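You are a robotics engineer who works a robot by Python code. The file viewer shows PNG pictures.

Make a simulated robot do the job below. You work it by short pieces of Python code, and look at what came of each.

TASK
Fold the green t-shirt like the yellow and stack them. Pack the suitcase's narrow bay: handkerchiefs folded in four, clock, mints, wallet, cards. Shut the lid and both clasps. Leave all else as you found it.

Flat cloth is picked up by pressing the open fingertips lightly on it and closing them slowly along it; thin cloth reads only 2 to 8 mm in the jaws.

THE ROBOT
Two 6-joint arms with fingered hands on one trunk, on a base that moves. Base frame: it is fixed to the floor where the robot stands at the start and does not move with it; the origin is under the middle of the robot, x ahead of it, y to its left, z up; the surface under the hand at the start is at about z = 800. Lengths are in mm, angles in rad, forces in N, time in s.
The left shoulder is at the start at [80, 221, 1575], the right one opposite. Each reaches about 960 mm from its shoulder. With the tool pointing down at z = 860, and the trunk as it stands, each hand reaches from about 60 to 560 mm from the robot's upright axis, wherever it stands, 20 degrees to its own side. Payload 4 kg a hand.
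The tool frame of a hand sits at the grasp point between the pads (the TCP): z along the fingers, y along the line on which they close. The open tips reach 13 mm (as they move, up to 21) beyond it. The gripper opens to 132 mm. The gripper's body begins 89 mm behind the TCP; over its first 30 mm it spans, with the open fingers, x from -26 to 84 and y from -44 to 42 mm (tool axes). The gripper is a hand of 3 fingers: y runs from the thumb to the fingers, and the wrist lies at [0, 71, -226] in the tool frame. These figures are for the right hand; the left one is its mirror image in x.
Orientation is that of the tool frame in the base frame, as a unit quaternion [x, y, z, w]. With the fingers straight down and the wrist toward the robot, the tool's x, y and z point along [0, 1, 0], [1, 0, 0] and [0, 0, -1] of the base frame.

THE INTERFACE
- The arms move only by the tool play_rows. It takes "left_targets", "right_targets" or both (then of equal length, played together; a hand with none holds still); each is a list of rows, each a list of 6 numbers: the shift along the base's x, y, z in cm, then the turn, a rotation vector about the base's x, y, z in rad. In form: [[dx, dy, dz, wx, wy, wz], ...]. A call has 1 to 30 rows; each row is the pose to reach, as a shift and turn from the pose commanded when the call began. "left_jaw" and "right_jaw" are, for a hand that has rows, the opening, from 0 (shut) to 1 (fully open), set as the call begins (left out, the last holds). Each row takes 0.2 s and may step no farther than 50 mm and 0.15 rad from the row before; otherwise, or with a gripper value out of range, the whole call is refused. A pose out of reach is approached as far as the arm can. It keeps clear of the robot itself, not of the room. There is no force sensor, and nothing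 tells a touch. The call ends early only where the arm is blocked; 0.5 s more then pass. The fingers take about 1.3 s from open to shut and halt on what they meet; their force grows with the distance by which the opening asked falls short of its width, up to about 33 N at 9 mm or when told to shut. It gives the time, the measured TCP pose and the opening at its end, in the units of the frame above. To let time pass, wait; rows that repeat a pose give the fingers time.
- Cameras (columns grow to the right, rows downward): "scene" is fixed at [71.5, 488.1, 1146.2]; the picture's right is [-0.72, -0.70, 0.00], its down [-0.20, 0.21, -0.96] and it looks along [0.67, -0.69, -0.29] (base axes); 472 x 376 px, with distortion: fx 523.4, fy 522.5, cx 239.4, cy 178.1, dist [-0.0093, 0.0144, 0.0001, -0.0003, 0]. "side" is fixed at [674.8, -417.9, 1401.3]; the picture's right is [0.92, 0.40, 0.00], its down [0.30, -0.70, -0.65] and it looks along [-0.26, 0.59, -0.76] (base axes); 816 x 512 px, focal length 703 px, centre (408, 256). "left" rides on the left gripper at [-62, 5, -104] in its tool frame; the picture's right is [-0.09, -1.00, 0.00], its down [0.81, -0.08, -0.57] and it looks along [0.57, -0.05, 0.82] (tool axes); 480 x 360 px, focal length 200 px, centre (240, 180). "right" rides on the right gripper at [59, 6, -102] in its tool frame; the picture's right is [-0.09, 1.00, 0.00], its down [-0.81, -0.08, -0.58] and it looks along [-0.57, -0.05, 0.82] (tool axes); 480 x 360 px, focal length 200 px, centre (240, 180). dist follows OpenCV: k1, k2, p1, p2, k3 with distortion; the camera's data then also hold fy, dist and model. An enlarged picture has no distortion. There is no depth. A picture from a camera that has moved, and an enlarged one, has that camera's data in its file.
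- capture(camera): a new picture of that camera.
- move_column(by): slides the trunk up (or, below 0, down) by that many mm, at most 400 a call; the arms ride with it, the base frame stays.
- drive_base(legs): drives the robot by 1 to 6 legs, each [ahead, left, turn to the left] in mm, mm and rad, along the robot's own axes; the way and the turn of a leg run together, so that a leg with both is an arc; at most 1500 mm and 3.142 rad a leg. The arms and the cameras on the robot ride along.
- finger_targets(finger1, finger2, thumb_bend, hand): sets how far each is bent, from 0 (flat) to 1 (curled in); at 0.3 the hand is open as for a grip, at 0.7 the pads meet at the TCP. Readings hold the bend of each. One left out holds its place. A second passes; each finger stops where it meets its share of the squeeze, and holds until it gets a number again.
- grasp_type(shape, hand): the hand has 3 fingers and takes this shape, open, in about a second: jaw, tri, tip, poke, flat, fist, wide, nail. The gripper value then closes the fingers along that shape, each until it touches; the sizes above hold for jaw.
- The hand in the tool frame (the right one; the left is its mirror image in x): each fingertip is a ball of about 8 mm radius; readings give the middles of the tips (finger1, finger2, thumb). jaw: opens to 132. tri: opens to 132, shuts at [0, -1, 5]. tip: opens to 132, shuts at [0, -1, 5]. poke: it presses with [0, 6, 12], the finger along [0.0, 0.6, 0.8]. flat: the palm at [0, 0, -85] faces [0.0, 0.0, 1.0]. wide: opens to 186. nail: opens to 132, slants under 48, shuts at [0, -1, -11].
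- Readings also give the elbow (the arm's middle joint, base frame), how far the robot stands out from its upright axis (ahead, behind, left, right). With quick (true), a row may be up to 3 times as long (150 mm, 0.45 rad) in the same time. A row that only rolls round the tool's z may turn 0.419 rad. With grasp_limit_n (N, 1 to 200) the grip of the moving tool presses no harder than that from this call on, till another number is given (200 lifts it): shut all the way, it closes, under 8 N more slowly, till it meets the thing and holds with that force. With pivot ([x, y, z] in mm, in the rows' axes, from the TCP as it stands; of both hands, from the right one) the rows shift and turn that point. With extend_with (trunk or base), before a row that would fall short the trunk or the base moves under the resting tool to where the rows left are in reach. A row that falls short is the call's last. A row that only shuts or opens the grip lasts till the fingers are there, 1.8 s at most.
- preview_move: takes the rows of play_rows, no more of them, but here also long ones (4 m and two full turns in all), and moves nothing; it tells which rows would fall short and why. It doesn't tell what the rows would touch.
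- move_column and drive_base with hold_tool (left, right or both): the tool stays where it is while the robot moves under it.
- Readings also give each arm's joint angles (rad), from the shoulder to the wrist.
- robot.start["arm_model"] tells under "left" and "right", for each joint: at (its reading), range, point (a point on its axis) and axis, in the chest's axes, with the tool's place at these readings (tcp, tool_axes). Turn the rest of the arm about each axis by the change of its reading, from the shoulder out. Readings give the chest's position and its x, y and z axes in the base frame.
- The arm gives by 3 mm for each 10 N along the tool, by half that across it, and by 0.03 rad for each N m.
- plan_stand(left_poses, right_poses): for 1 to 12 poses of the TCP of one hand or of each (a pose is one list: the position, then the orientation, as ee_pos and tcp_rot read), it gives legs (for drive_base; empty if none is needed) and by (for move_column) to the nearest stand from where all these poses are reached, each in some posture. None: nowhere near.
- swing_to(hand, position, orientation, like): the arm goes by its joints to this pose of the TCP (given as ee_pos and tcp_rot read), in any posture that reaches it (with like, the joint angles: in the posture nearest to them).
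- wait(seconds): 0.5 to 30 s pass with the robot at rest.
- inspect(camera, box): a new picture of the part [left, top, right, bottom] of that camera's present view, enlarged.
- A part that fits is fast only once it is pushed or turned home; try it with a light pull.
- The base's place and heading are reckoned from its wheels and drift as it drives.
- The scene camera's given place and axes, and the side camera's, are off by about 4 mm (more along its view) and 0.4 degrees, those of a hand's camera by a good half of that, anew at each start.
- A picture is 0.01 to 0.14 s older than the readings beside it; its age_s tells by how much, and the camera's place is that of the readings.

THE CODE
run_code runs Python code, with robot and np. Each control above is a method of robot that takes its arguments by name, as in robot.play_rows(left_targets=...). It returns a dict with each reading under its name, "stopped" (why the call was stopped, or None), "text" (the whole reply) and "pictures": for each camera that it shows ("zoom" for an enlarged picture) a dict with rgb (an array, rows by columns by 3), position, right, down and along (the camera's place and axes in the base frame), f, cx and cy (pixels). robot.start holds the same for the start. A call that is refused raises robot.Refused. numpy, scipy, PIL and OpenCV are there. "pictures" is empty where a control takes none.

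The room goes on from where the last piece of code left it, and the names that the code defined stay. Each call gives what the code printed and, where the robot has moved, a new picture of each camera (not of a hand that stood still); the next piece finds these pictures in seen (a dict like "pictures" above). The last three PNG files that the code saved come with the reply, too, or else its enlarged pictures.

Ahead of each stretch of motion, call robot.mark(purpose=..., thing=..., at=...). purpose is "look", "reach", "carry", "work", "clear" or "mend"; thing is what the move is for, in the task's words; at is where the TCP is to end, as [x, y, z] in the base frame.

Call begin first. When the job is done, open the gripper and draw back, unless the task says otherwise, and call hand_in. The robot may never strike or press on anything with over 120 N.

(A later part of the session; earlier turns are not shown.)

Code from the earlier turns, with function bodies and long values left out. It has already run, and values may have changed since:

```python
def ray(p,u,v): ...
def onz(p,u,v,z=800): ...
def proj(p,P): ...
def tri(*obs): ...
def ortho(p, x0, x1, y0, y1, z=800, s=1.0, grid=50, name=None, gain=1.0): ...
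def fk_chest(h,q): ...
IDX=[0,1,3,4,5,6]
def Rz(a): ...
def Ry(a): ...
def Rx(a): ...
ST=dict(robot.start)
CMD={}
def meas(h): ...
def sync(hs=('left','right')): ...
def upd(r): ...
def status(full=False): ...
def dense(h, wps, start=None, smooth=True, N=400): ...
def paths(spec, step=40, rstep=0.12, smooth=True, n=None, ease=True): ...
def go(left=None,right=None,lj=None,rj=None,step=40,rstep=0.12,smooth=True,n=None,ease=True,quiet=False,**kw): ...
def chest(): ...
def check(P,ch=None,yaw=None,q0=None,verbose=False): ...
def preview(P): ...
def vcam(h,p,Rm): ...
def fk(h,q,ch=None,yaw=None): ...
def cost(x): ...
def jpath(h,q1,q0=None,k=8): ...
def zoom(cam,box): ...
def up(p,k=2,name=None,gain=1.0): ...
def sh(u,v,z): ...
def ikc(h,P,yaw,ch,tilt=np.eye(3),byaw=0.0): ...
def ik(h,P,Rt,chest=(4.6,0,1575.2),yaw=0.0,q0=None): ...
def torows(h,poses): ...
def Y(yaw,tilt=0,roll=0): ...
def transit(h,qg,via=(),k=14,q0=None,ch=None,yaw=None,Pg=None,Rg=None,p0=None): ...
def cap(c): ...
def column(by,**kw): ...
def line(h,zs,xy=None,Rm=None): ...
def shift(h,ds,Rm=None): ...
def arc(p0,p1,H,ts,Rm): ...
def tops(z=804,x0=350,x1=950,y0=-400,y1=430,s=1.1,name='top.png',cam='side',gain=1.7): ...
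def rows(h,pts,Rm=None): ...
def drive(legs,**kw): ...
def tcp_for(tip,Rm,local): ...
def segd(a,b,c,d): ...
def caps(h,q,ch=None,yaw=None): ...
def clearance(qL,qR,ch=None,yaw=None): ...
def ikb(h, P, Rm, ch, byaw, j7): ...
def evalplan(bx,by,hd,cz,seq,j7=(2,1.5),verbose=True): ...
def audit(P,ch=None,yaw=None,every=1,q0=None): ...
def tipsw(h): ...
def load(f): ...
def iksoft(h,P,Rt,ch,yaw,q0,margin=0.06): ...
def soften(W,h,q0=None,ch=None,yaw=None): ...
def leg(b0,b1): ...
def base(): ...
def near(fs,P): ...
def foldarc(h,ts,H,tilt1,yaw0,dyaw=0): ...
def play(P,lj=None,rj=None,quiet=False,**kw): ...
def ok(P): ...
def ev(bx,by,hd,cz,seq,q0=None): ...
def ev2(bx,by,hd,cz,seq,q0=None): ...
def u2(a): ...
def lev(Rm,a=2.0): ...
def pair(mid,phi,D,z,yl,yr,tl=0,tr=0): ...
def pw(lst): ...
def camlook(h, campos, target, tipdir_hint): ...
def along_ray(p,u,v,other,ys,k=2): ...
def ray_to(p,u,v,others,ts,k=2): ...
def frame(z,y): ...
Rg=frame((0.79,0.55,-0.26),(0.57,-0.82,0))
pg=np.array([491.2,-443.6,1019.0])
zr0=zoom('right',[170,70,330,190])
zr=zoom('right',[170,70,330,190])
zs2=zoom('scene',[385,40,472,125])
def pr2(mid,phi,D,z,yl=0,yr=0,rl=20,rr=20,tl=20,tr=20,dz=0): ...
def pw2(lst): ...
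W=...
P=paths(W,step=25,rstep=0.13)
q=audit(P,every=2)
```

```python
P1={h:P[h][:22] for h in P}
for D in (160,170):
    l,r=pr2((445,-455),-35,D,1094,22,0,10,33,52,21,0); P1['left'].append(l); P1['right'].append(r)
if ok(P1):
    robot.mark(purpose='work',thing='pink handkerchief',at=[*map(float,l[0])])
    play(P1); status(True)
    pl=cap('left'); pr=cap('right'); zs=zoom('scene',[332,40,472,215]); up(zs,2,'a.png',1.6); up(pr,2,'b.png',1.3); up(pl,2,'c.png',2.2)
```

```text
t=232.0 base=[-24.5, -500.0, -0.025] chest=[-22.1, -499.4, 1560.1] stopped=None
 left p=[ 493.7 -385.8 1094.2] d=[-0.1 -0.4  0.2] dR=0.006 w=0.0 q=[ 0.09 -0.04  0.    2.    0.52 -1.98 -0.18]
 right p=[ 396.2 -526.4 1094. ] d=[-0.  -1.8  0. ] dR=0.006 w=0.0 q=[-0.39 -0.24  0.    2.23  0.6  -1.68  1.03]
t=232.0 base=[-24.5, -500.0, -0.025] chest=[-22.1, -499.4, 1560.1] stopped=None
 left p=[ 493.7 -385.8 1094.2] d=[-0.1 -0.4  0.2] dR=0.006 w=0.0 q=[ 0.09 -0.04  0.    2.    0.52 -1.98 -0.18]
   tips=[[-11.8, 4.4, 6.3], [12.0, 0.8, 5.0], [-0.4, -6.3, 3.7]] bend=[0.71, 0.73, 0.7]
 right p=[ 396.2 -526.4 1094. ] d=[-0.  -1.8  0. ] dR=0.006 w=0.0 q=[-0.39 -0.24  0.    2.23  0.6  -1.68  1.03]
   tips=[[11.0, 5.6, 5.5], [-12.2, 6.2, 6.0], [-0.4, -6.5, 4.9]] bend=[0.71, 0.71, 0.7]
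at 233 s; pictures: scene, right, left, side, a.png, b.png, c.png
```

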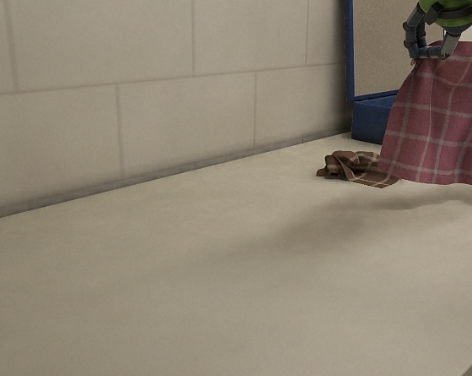

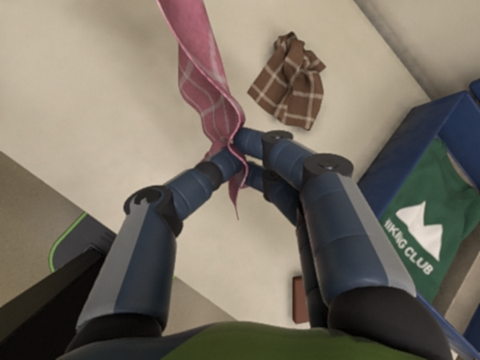

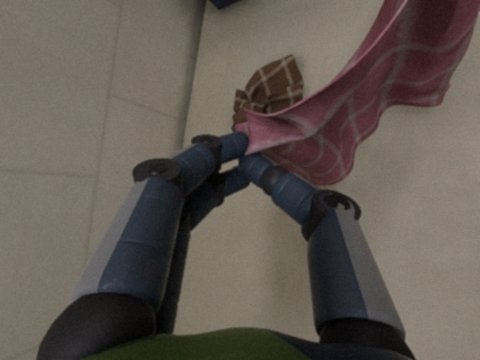

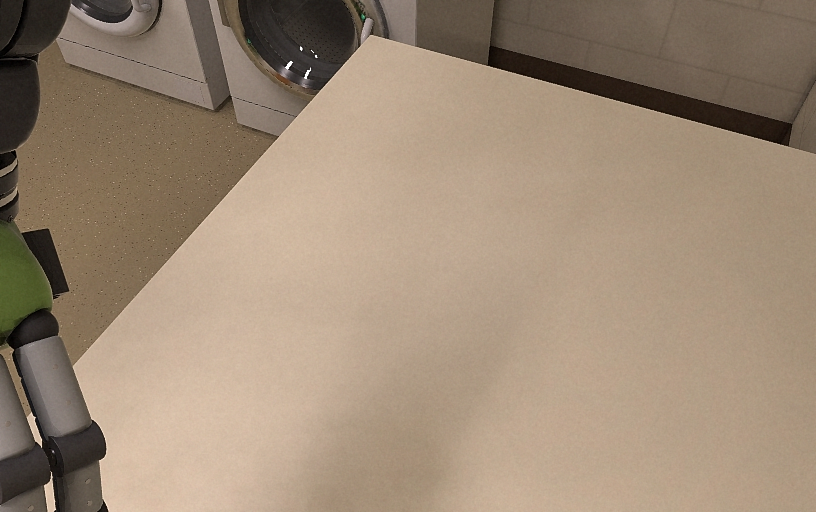

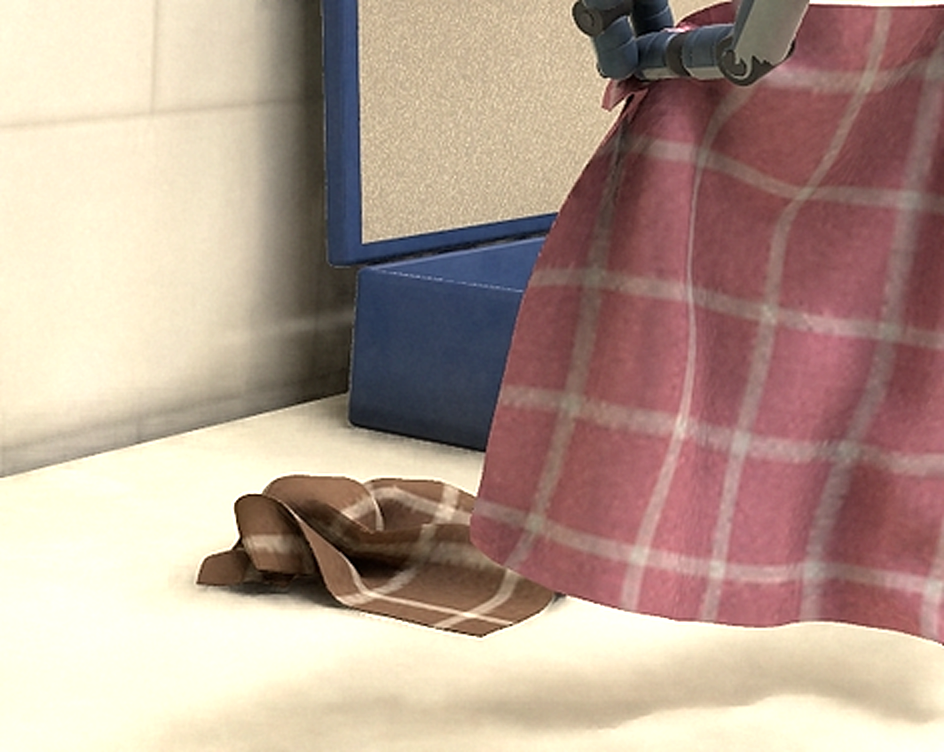

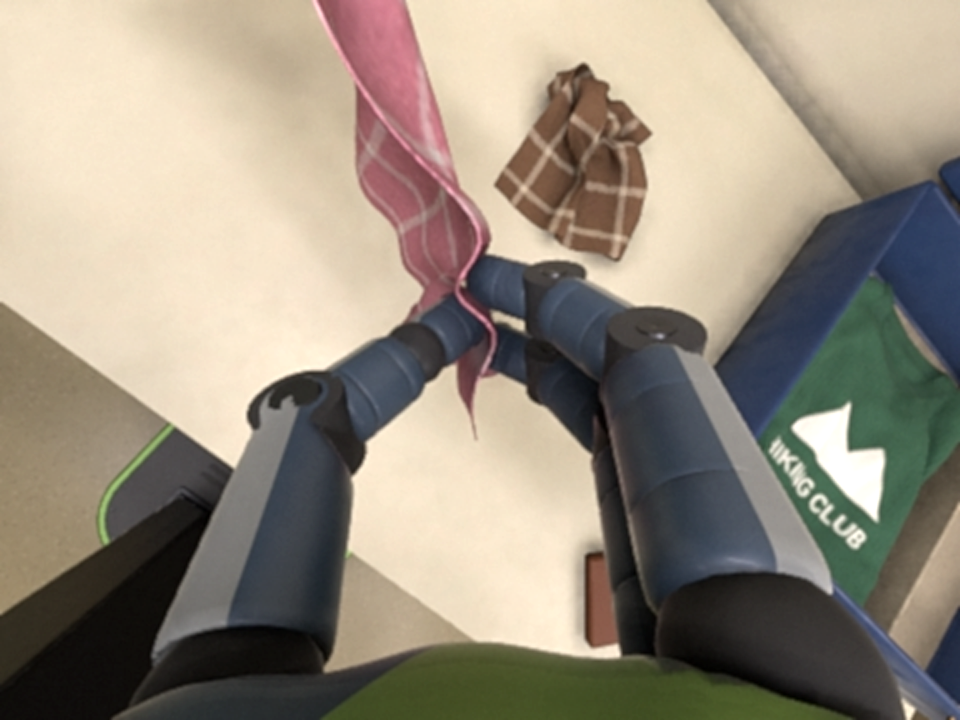

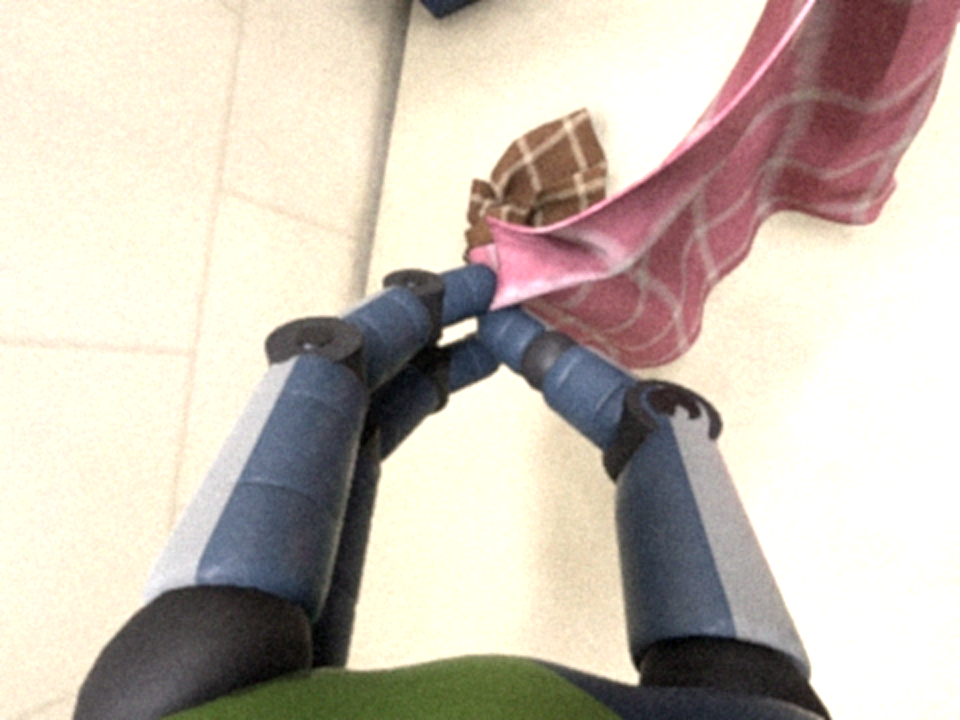

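```python
PHI=-52; f_=u2(PHI); a_=u2(PHI+90); O=np.array([452.,-632.])   # O: middle of the open edge
def zp(s,z,tl,tr,D=208,rl=8,rr=20,yl=18,yr=0): return pr2(O+s*f_,PHI,D,z,yl,yr,rl,rr,tl,tr,0)
seqZ=[(35,1085,52,18),(-25,1040,50,14),(-110,965,45,12),(-190,898,35,10),(-140,900,35,8),(-70,865,25,0),(-25,828,15,-8)]
L=[zp(*a) for a in seqZ]; W={'left':[l[0] for l in L],'right':[l[1] for l in L]}
c,yw=chest(); q={h:np.array(ST[h+'_joint angles']) for h in CMD}
for i,a in enumerate(seqZ):
    s=str(a)
    for h in q:
        q[h],e=ik(h,*W[h][i],c,yw,q[h]); s+=' %s %s e%.0f q%s'%(h[0],np.round(W[h][i][0][:2]),e,np.round(q[h][IDX],2))
    print(s,clearance(q['left'],q['right']))
print(ok(W))
```

```text
(35, 1085, 52, 18) l [ 556. -596.] e0 q[-0.35  0.29  1.56  0.42 -1.8  -0.19] r [ 392. -724.] e5 q[ 0.14 -0.22  2.25  0.57 -2.01  0.93] (92, 'cam-cam')
(-25, 1040, 50, 14) l [ 519. -548.] e0 q[-0.29  0.16  1.62  0.4  -1.79 -0.27] r [ 355. -676.] e0 q[ 0.03 -0.33  2.21  0.6  -1.89  0.96] (95, 'cam-cam')
(-110, 965, 45, 12) l [ 466. -481.] e0 q[-0.19  0.01  1.61  0.34 -1.75 -0.41] r [ 302. -609.] e0 q[-0.25 -0.46  2.08  0.59 -1.54  1.04] (94, 'cam-cam')
(-190, 898, 35, 10) l [ 417. -418.] e0 q[-0.11 -0.05  1.53  0.2  -1.76 -0.52] r [ 253. -546.] e0 q[-0.6  -0.49  1.89  0.6  -1.19  1.21] (92, 'cam-cam')
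(-140, 900, 35, 8) l [ 448. -458.] e0 q[-0.19  0.05  1.43  0.22 -1.74 -0.43] r [ 284. -586.] e0 q[-0.31 -0.45  1.87  0.66 -1.38  0.98] (93, 'cam-cam')
(-70, 865, 25, 0) l [ 491. -513.] e0 q[-0.34  0.35  0.94  0.16 -1.68 -0.31] r [ 327. -641.] e0 q[ 0.06 -0.27  1.62  0.71 -1.65  0.64] (93, 'cam-cam')
(-25, 828, 15, -8) l [ 519. -548.] e23 q[-0.42  0.68  0.3   0.11 -1.43 -0.23] r [ 355. -676.] e0 q[ 0.22 -0.06  1.28  0.71 -1.77  0.44] (85, 'cam-cam')
left hand would fall short: row 7 (row 7: the arm is stretched; short by 21.0 mm and 0.052 rad; the last pose is in reach with the trunk moved by -50.0 mm; with extend_with the robot looks for a place from which the rows are in reach)
right hand would fall short: row 1 (row 1: joint 5 at its end (1 is at the shoulder); short by 17.0 mm and 0.035 rad; another posture of the arm reaches the last pose; with extend_with the robot looks for a place from which the rows are in reach)

False
at 235 s; pictures: scene, side
```

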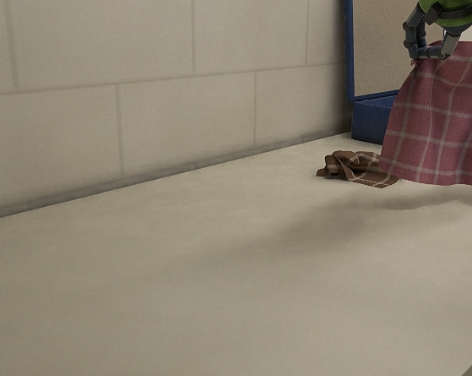

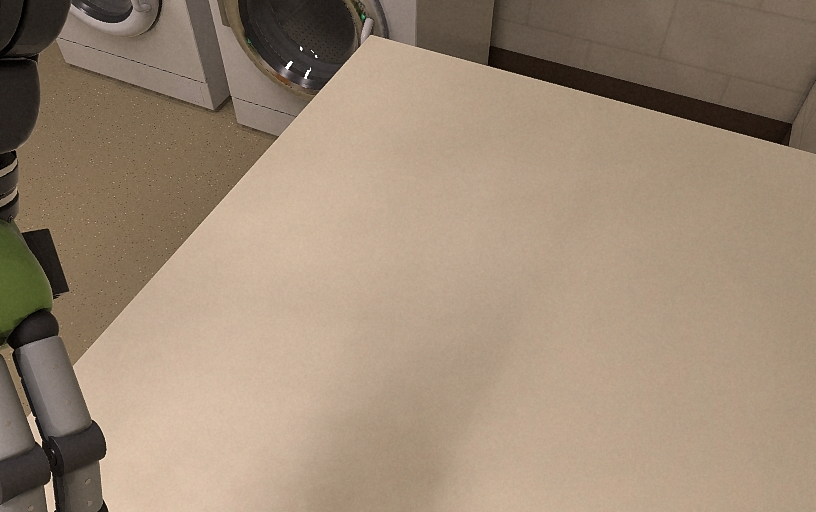

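```python
l0,r0=pr2((462,-520),-42,200,1096,20,0,9,26,52,23,0)
l,r=zp(35,1090,52,26,D=206)
P=paths({'left':[l0,l],'right':[r0,r]},step=30,rstep=0.1)
print([round(np.linalg.norm(a[0]-b[0])) for a,b in zip(P['left'],P['right'])])
if ok(P):
    robot.mark(purpose='work',thing='pink handkerchief',at=[*map(float,l[0])])
    play(P); status(True)
    pl=cap('left'); pr=cap('right'); zs=zoom('scene',[332,40,472,215]); up(zs,2,'a.png',1.6); up(pr,2,'b.png',1.3); up(pl,2,'c.png',2.2)
```

```text
[179, 191, 200, 205, 209, 211, 211, 208, 206]
t=237.1 base=[-24.5, -500.0, -0.025] chest=[-21.3, -500.3, 1560.0] stopped=None
 left p=[ 554.6 -597.6 1090.9] d=[-0.1 -1.4  0.9] dR=0.004 w=0.0 q=[-0.36  0.29  0.    1.59  0.42 -1.83 -0.17]
 right p=[ 392.3 -725.2 1089.7] d=[-0.1 -2.2 -0.3] dR=0.005 w=0.0 q=[ 0.06 -0.27  0.    2.32  0.44 -1.93  0.95]
t=237.1 base=[-24.5, -500.0, -0.025] chest=[-21.3, -500.3, 1560.0] stopped=None
 left p=[ 554.6 -597.6 1090.9] d=[-0.1 -1.4  0.9] dR=0.004 w=0.0 q=[-0.36  0.29  0.    1.59  0.42 -1.83 -0.17]
   tips=[[-11.8, 4.4, 6.3], [12.0, 0.8, 5.0], [-0.4, -6.3, 3.7]] bend=[0.71, 0.73, 0.7]
 right p=[ 392.3 -725.2 1089.7] d=[-0.1 -2.2 -0.3] dR=0.005 w=0.0 q=[ 0.06 -0.27  0.    2.32  0.44 -1.93  0.95]
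   tips=[[11.0, 5.6, 5.5], [-12.2, 6.2, 6.0], [-0.4, -6.5, 4.9]] bend=[0.71, 0.71, 0.7]
at 238 s; pictures: scene, right, left, side, a.png, b.png, c.png
```

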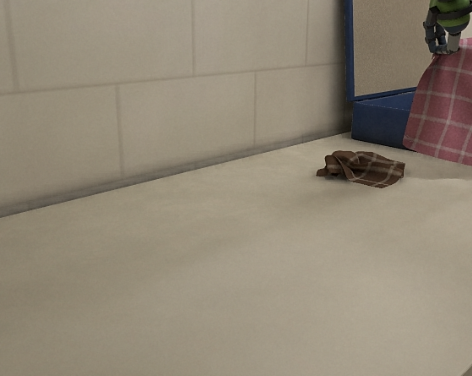

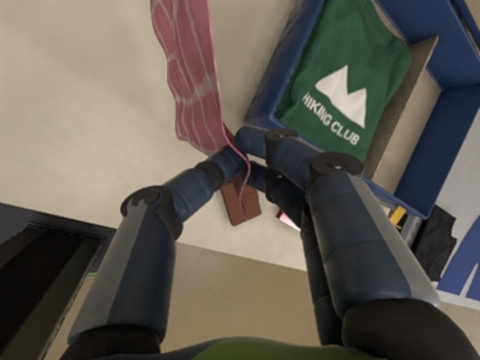

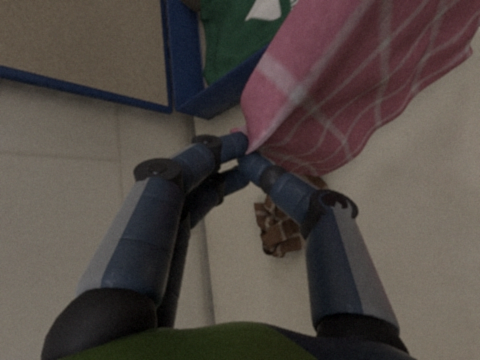

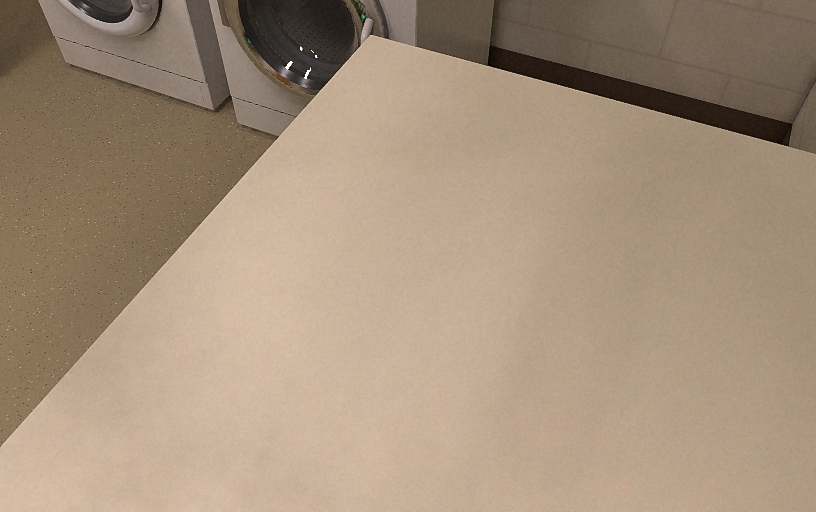

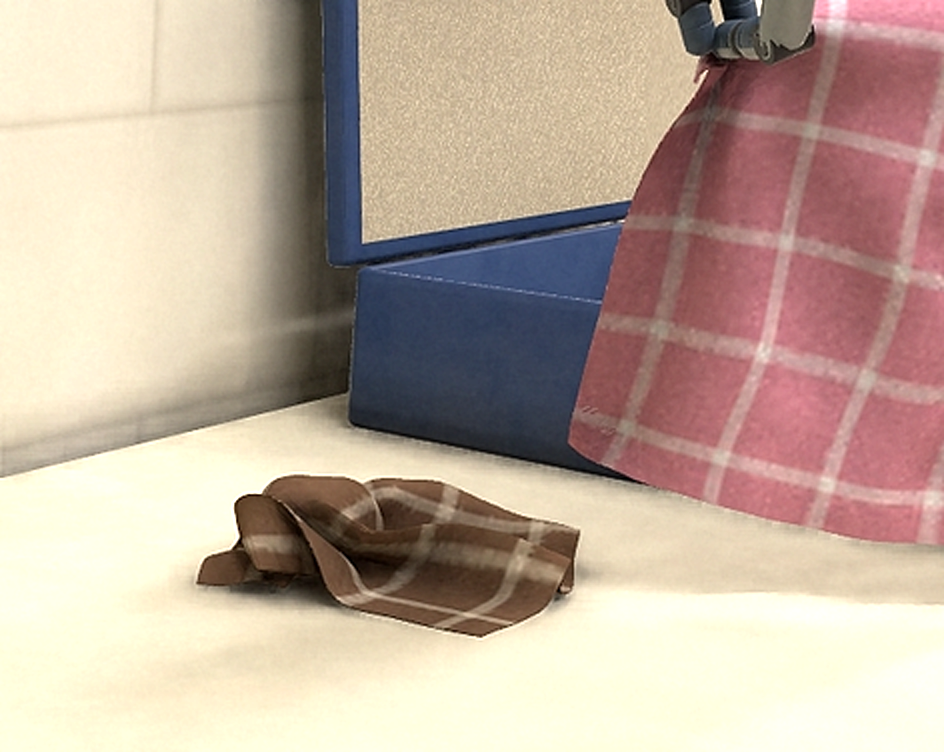

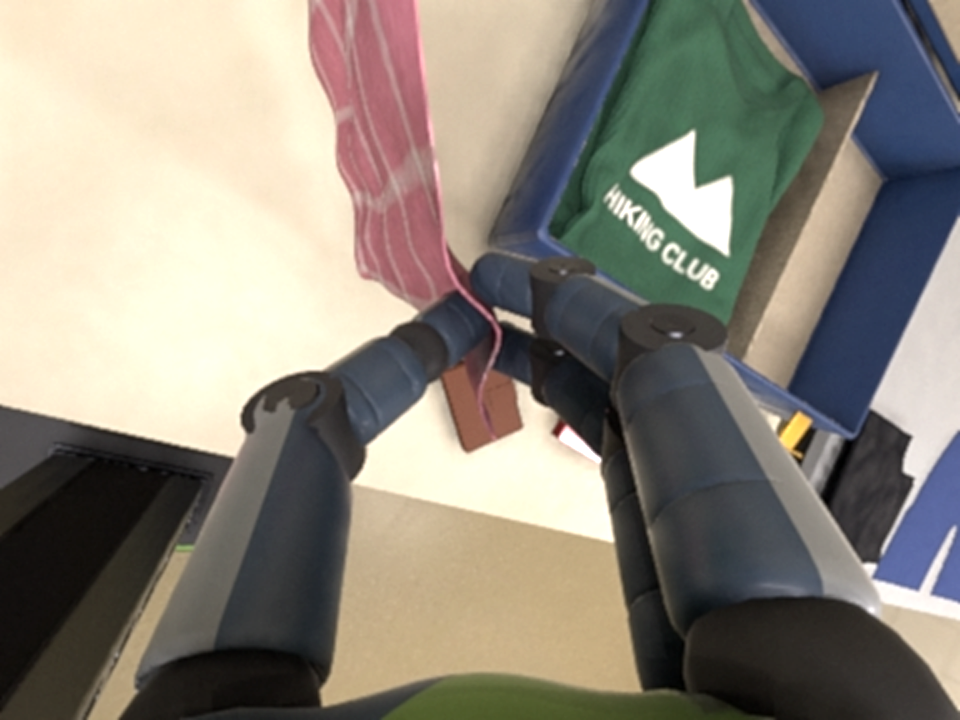

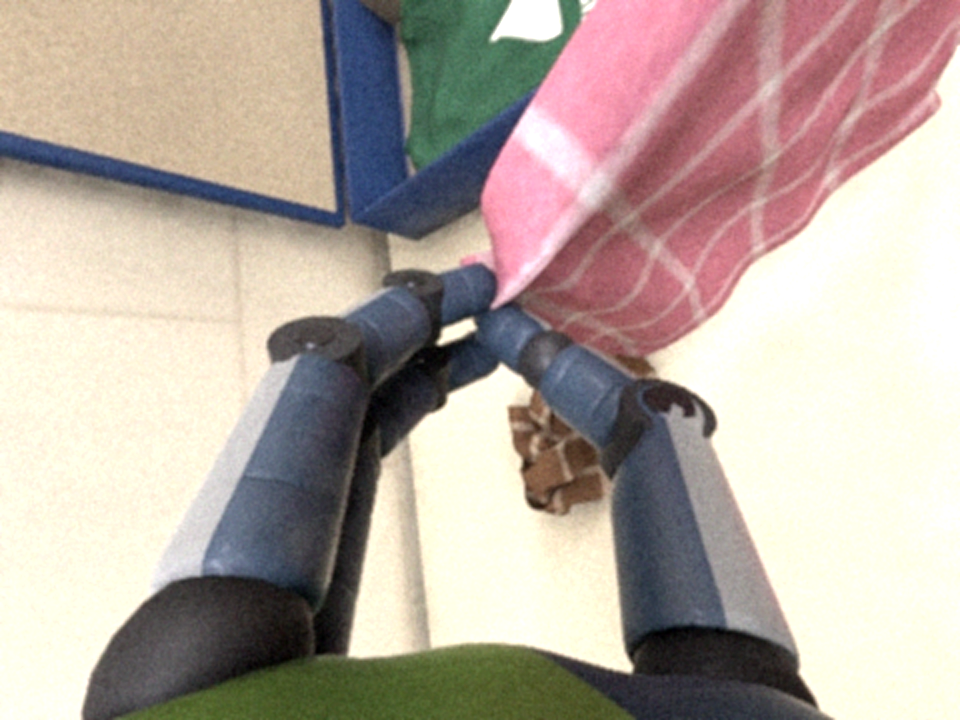

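```python
pL_,_=meas('left'); pR_,_=meas('right'); mid=(pL_+pR_)/2
def onplane(p,u,v,P0,n):
    o,d=ray(p,u,v); return o+d*((np.array(P0)-o)@n)/(d@n)
n3=np.array([*f_,0])
def sa(X): return np.round([(X[:2]-O)@f_,(X[:2]-O)@a_,X[2]])
for uv in [(570,445),(610,468),(710,503),(812,532),(930,543),(712,110),(812,125),(930,155),(825,25),(700,60)]:
    print(uv,sa(onplane(zs,uv[0]/2,uv[1]/2,mid+4*n3,n3)))
print('hands',sa(pL_),sa(pR_))
print(tri((pl,938/2,97/2),(pr,360/2,275/2)))
print('brown A',onz(zs,482/2,636/2,802))
```

```text
(570, 445) [ 40. 154. 884.]
(610, 468) [ 40. 133. 872.]
(710, 503) [ 40.  82. 855.]
(812, 532) [ 40.  30. 841.]
(930, 543) [ 40. -29. 837.]
(712, 110) [  40.  102. 1053.]
(812, 125) [  40.   54. 1046.]
(930, 155) [  40.   -3. 1032.]
(825, 25) [  40.   53. 1093.]
(700, 60) [  40.  110. 1077.]
hands [  36.  102. 1091.] [  37. -104. 1090.]
(array([ 403.24, -710.79,  846.46]), [1.2, 1.2])
brown A [ 592.21 -481.93  802.  ]
at 238 s; pictures: none, as the robot has not moved
```

```python
def zq(sL,zL,sR,zR,tl,tr,aL=102,aR=-102,rl=8,rr=20):
    return (np.array([*(O+sL*f_+aL*a_),zL]),Rz(PHI)@Y(18,tl,-rl)),(np.array([*(O+sR*f_+aR*a_),zR]),Rz(PHI)@Y(0,tr,rr))
L=[zq(18,1046,18,1076,52,24),zq(-45,1002,-45,1036,50,20),zq(-122,937,-122,971,45,16),zq(-182,879,-182,913,38,12)]
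P=paths({'left':[l[0] for l in L],'right':[l[1] for l in L]},step=22,rstep=0.1)
print([round(np.linalg.norm(a[0]-b[0])) for a,b in zip(P['left'],P['right'])]); audit(P,every=5)
if ok(P):
    robot.mark(purpose='work',thing='pink handkerchief',at=[*map(float,L[-1][0][0])])
    play(P); status(True)
    pl=cap('left'); pr=cap('right'); zs=zoom('scene',[332,90,472,235]); up(zs,2,'a.png',1.6); up(pr,2,'b.png',1.3); up(pl,2,'c.png',2.2)
```

```text
[206, 206, 206, 207, 207, 207, 207, 207, 207, 207, 207, 207, 207, 207, 207, 207]
0  l [ 553. -594. 1078.] z[ 0.4 -0.7 -0.6] e0 dq0.04 low1064 | r [ 391. -721. 1087.] z[ 0.5 -0.1 -0.8] e0 dq0.01 low1096 | (87, 'cam-cam')
5  l [ 510. -541. 1008.] z[ 0.4 -0.7 -0.6] e0 dq0.04 low995 | r [ 349. -666. 1042.] z[ 0.5 -0.1 -0.9] e0 dq0.05 low1055 | (97, 'cam-cam')
10  l [ 461. -478.  943.] z[ 0.4 -0.6 -0.7] e0 dq0.03 low936 | r [ 301. -604.  977.] z[ 0.4 -0.  -0.9] e0 dq0.06 low993 | (97, 'cam-cam')
15  l [ 420. -426.  879.] z[ 0.3 -0.6 -0.8] e0 dq0.02 low880 | r [ 260. -551.  913.] z[ 0.4  0.  -0.9] e0 dq0.03 low932 | (96, 'cam-cam')
t=244.5 base=[-24.5, -500.0, -0.025] chest=[-22.6, -499.8, 1560.1] stopped=None
 left p=[ 420.  -426.8  879.4] d=[-0.3 -1.   0.4] dR=0.005 w=0.0 q=[-0.1  -0.06  0.    1.47  0.23 -1.67 -0.54]
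 right p=[ 259.6 -553.6  912.6] d=[ 0.  -2.2 -0.4] dR=0.006 w=0.0 q=[-0.6  -0.5   0.    1.95  0.55 -1.21  1.26]
t=244.5 base=[-24.5, -500.0, -0.025] chest=[-22.6, -499.8, 1560.1] stopped=None
 left p=[ 420.  -426.8  879.4] d=[-0.3 -1.   0.4] dR=0.005 w=0.0 q=[-0.1  -0.06  0.    1.47  0.23 -1.67 -0.54]
   tips=[[-11.8, 4.4, 6.3], [12.0, 0.8, 5.0], [-0.4, -6.3, 3.7]] bend=[0.71, 0.73, 0.7]
 right p=[ 259.6 -553.6  912.6] d=[ 0.  -2.2 -0.4] dR=0.006 w=0.0 q=[-0.6  -0.5   0.    1.95  0.55 -1.21  1.26]
   tips=[[11.0, 5.6, 5.5], [-12.2, 6.2, 6.0], [-0.4, -6.5, 4.9]] bend=[0.71, 0.71, 0.7]
at 245 s; pictures: scene, right, left, side, a.png, b.png, c.png
```

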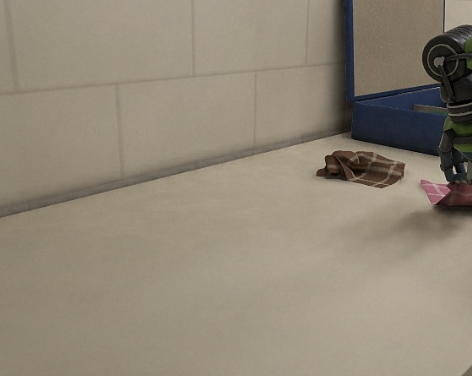

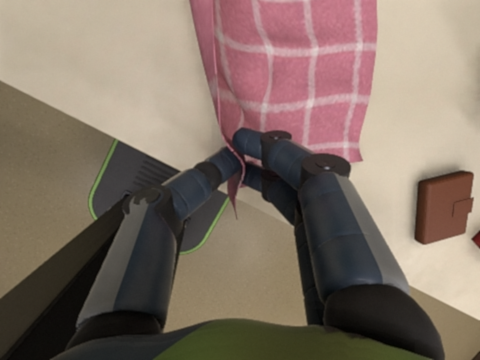

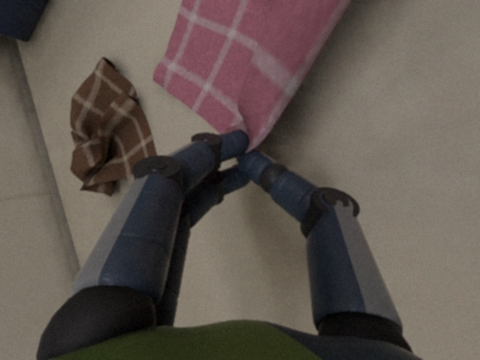

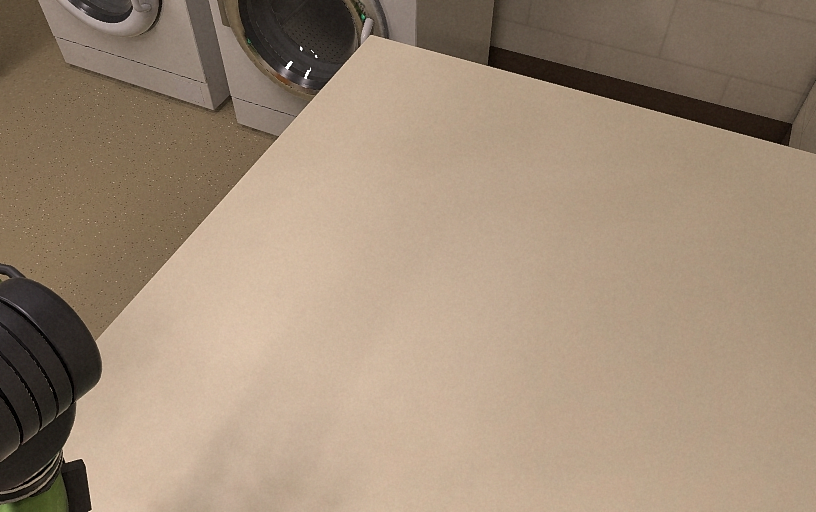

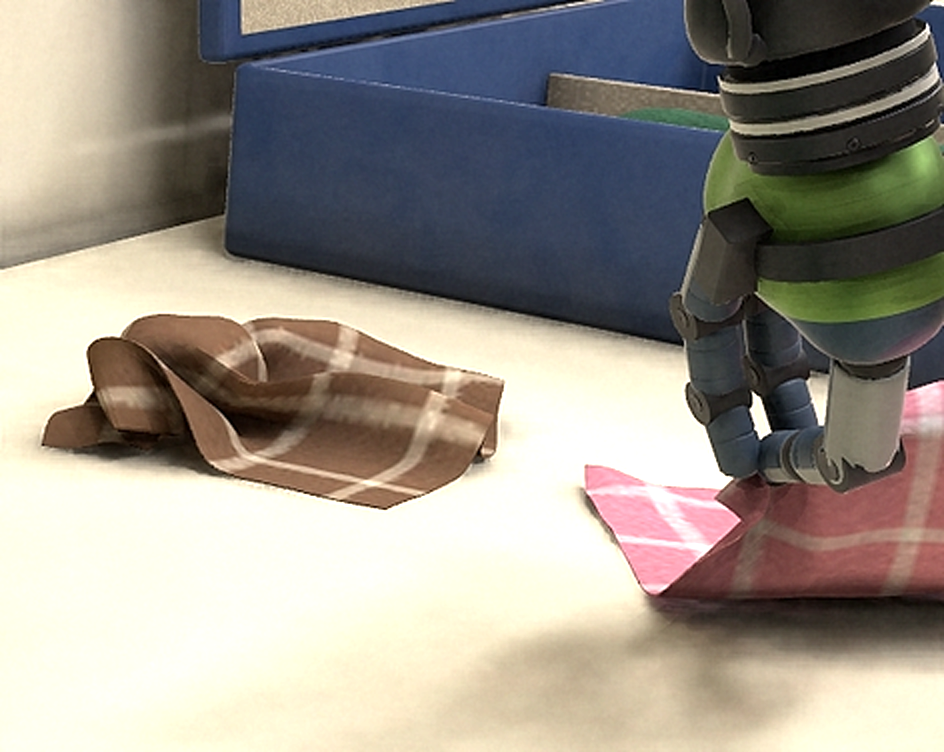

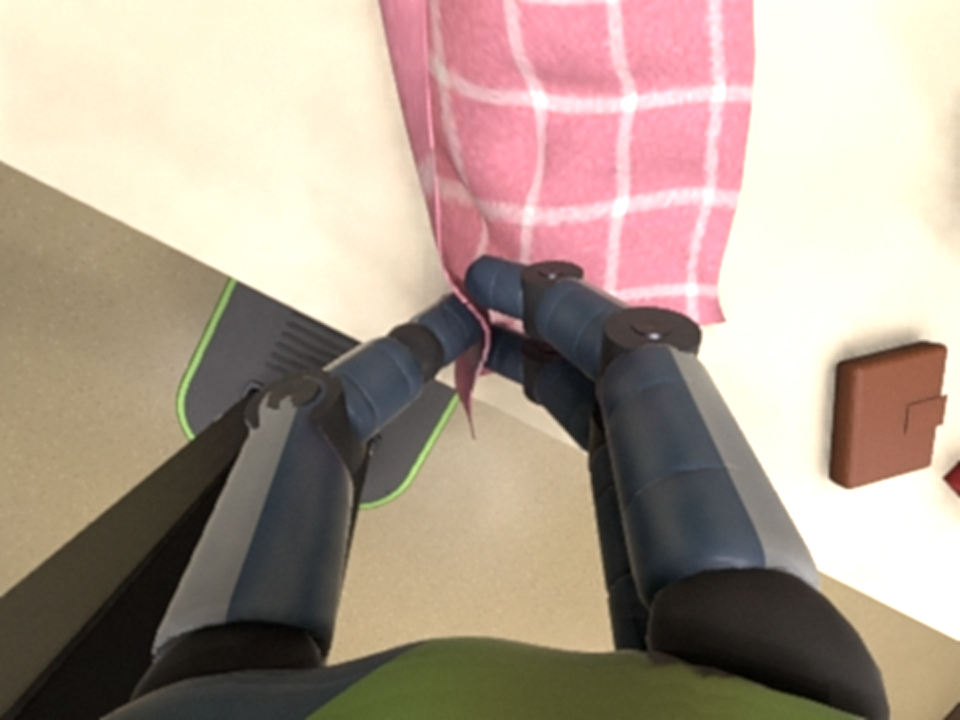

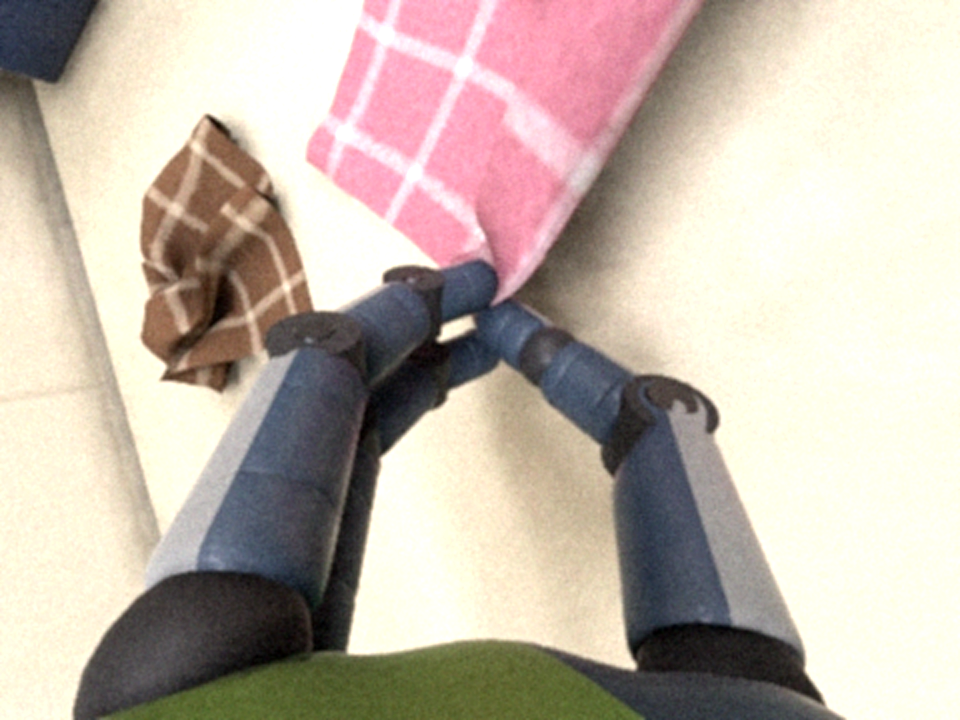

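```python
print('R corner',sa(onz(pr,723/2,321/2,802)),'edge',[sa(onz(pr,u/2,v/2,802)) for u,v in [(717,290),(738,198),(752,92),(753,10)]])
print('R stripes',[sa(onz(pr,u/2,v/2,802)) for u,v in [(692,290),(709,197),(718,94),(620,208),(630,102),(528,217),(540,100),(495,322)]])
print('L corner',sa(onz(pl,307/2,158/2,802)),tri((pl,307/2,158/2),(zs,585/2,465/2)),[sa(onz(pl,u/2,v/2,802)) for u,v in [(326,125),(362,20),(344,134),(414,176),(476,215),(385,33),(464,68),(387,220),(440,265)]])
zl=zoom('left',[200,60,330,190]); up(zl,2,'a.png',2.0); zs2=zoom('scene',[410,160,472,215]); up(zs2,2,'b.png',1.6)
zr=zoom('right',[170,80,320,230]); up(zr,2,'c.png',1.3)
```

```text
R corner [  -6. -152.  802.] edge [array([ -11., -131.,  802.]), array([  4., -78., 802.]), array([ 12., -23., 802.]), array([ 11.,  17., 802.])]
R stripes [array([ -28., -128.,  802.]), array([-16., -75., 802.]), array([-10., -21., 802.]), array([-72., -73., 802.]), array([-63., -20., 802.]), array([-127.,  -70.,  802.]), array([-113.,  -13.,  802.]), array([-154., -124.,  802.])]
L corner [ 15. 115. 802.] (array([ 546.82, -567.82,  809.46]), [2.4, 2.4]) [array([  7.,  91., 802.]), array([  4.,  33., 802.]), array([-10.,  89., 802.]), array([-70.,  86., 802.]), array([-116.,   85.,  802.]), array([-16.,  33., 802.]), array([-73.,  31., 802.]), array([-64., 115., 802.]), array([-110.,  117.,  802.])]
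at 245 s; pictures: a.png, b.png, c.png
```

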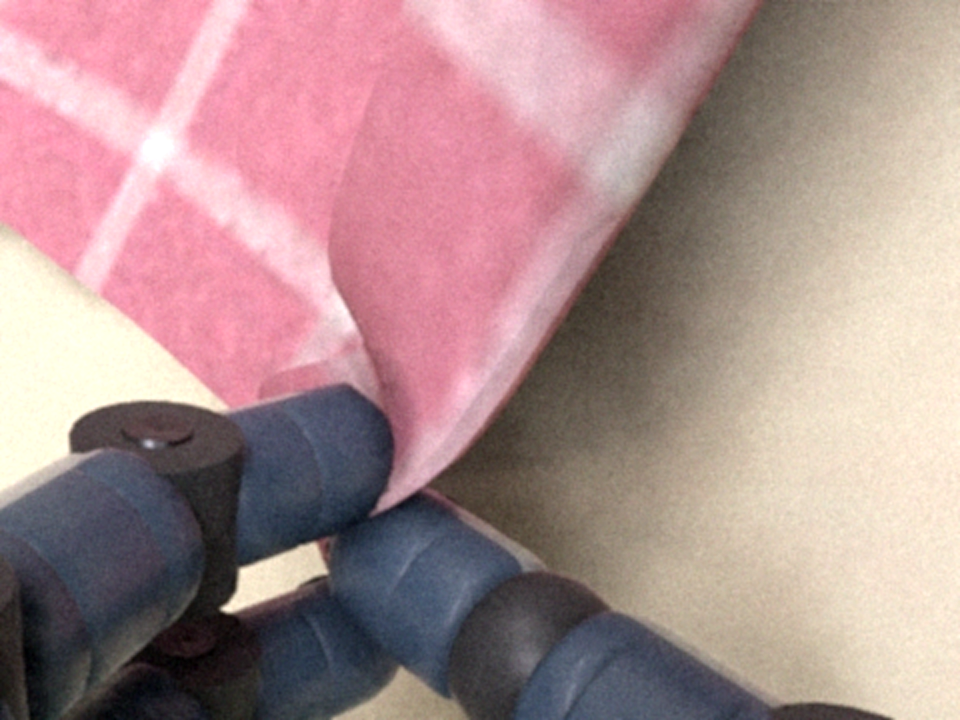

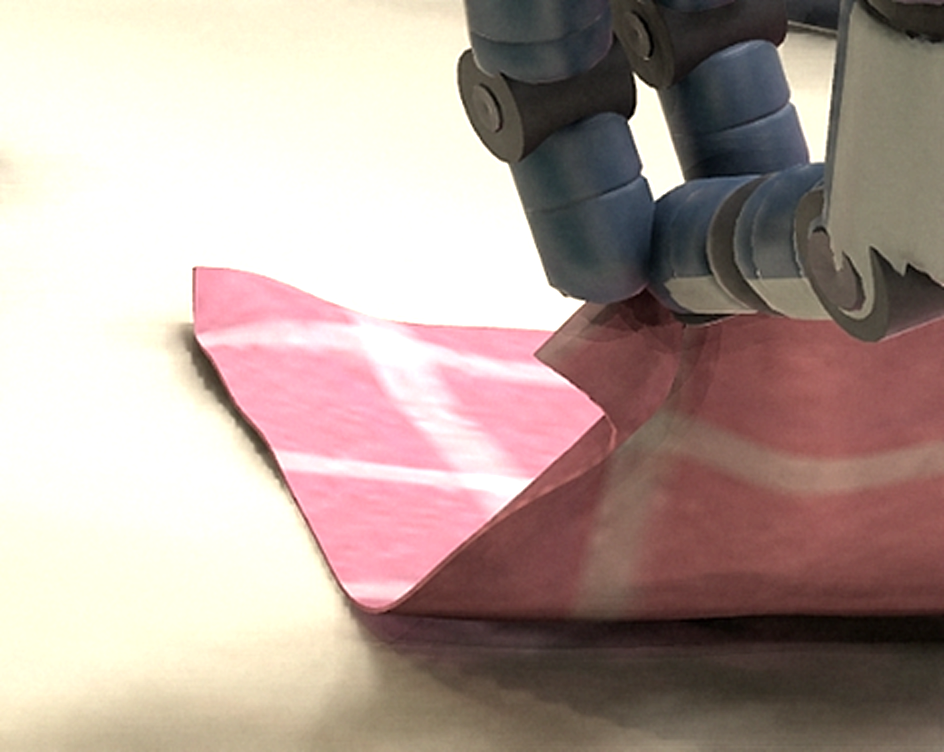

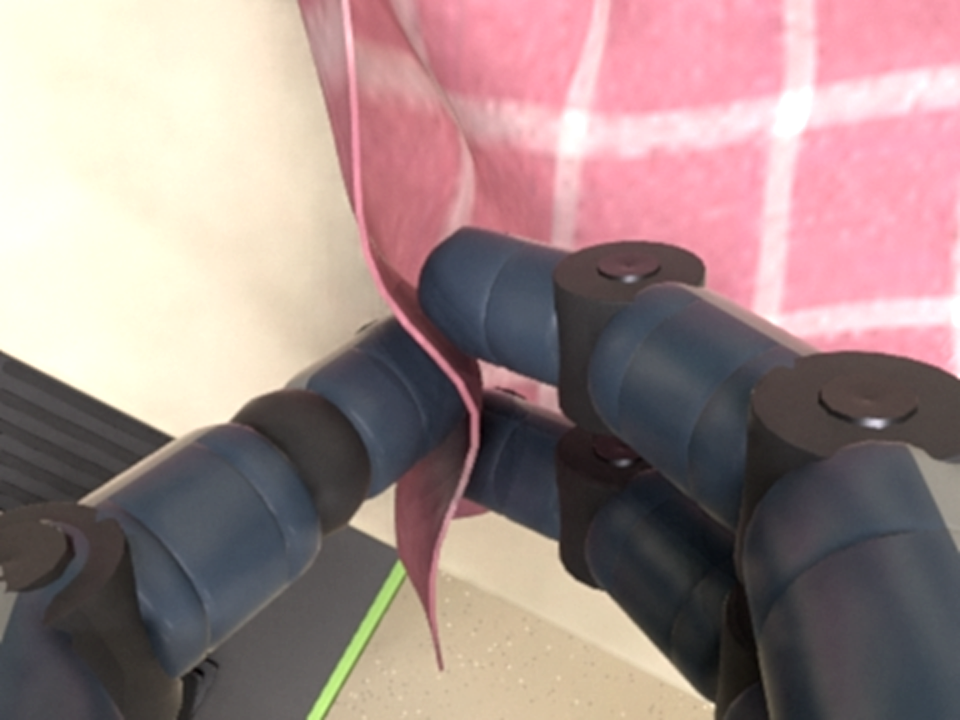

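```python
robot.mark(purpose='work',thing='pink handkerchief',at=[*map(float,O-49*f_+89*a_),824])
column(-60,hold_tool='both')
L=[zq(-145,877,-140,910,36,10,98,-105,8,17),zq(-105,866,-90,893,30,6,94,-108,8,14),zq(-75,848,-52,862,22,2,91,-110,7,10),zq(-55,832,-32,836,14,-2,90,-110,6,7),zq(-49,825,-26,825,11,-4,90,-110,5,6)]
P=paths({'left':[l[0] for l in L],'right':[l[1] for l in L]},step=20,rstep=0.1)
print([round(np.linalg.norm(a[0]-b[0])) for a,b in zip(P['left'],P['right'])]); audit(P,every=4)
if ok(P):
    play(P); status(True)
    pl=cap('left'); pr=cap('right'); zs=zoom('scene',[393,140,472,203]); up(zs,2,'a.png',1.6); up(pr,2,'b.png',1.3); up(pl,2,'c.png',2.2)
```

```text
t=246.1 base=[-24.5, -500.0, -0.025] chest=[-22.7, -499.8, 1500.5] stopped=None
 left p=[ 419.9 -427.   880.5] d=[-0.4 -1.2  1.5] dR=0.004 w=0.0 q=[-0.11 -0.08  0.    1.68  0.24 -1.84 -0.5 ]
 right p=[ 259.1 -553.3  913.4] d=[-0.5 -1.9  0.4] dR=0.005 w=0.0 q=[-0.6  -0.52  0.    2.14  0.53 -1.35  1.35]
[207, 206, 206, 205, 205, 204, 204, 203, 202, 201, 201]
0  l [ 426. -435.  879.] z[ 0.3 -0.5 -0.8] e0 dq0.04 low880 | r [ 266. -561.  913.] z[ 0.4  0.  -0.9] e0 dq0.07 low933 | (94, 'cam-cam')
4  l [ 458. -486.  868.] z[ 0.2 -0.5 -0.8] e0 dq0.07 low876 | r [ 307. -621.  897.] z[ 0.3  0.1 -1. ] e0 dq0.08 low921 | (84, 'cam-cam')
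8  l [ 484. -526.  840.] z[ 0.1 -0.3 -0.9] e0 dq0.15 low859 | r [ 340. -668.  849.] z[ 0.1  0.1 -1. ] e0 dq0.10 low878 | (63, 'cam-cam')
10  l [ 493. -538.  825.] z[ 0.1 -0.2 -1. ] e0 dq0.13 low849 | r [ 349. -679.  825.] z[ 0.   0.1 -1. ] e0 dq0.06 low852 | (53, 'cam-cam')
t=249.1 base=[-24.5, -500.0, -0.025] chest=[-21.6, -500.4, 1500.5] stopped=None
 left p=[ 492.7 -539.2  827.3] d=[-0.1 -1.2  2.3] dR=0.004 w=0.0 q=[-0.46  0.53  0.    0.74  0.06 -1.83 -0.15]
 right p=[ 348.9 -681.3  825. ] d=[-0.4 -2.1  0. ] dR=0.003 w=0.0 q=[ 0.09 -0.1   0.    1.55  0.62 -1.93  0.82]
t=249.1 base=[-24.5, -500.0, -0.025] chest=[-21.6, -500.4, 1500.5] stopped=None
 left p=[ 492.7 -539.2  827.3] d=[-0.1 -1.2  2.3] dR=0.004 w=0.0 q=[-0.46  0.53  0.    0.74  0.06 -1.83 -0.15]
   tips=[[-11.8, 4.4, 6.3], [12.0, 0.8, 5.0], [-0.4, -6.3, 3.7]] bend=[0.71, 0.73, 0.7]
 right p=[ 348.9 -681.3  825. ] d=[-0.4 -2.1  0. ] dR=0.003 w=0.0 q=[ 0.09 -0.1   0.    1.55  0.62 -1.93  0.82]
   tips=[[11.0, 5.6, 5.5], [-12.2, 6.2, 6.0], [-0.4, -6.5, 4.9]] bend=[0.71, 0.71, 0.7]
at 249 s; pictures: scene, right, left, side, a.png, b.png, c.png
```

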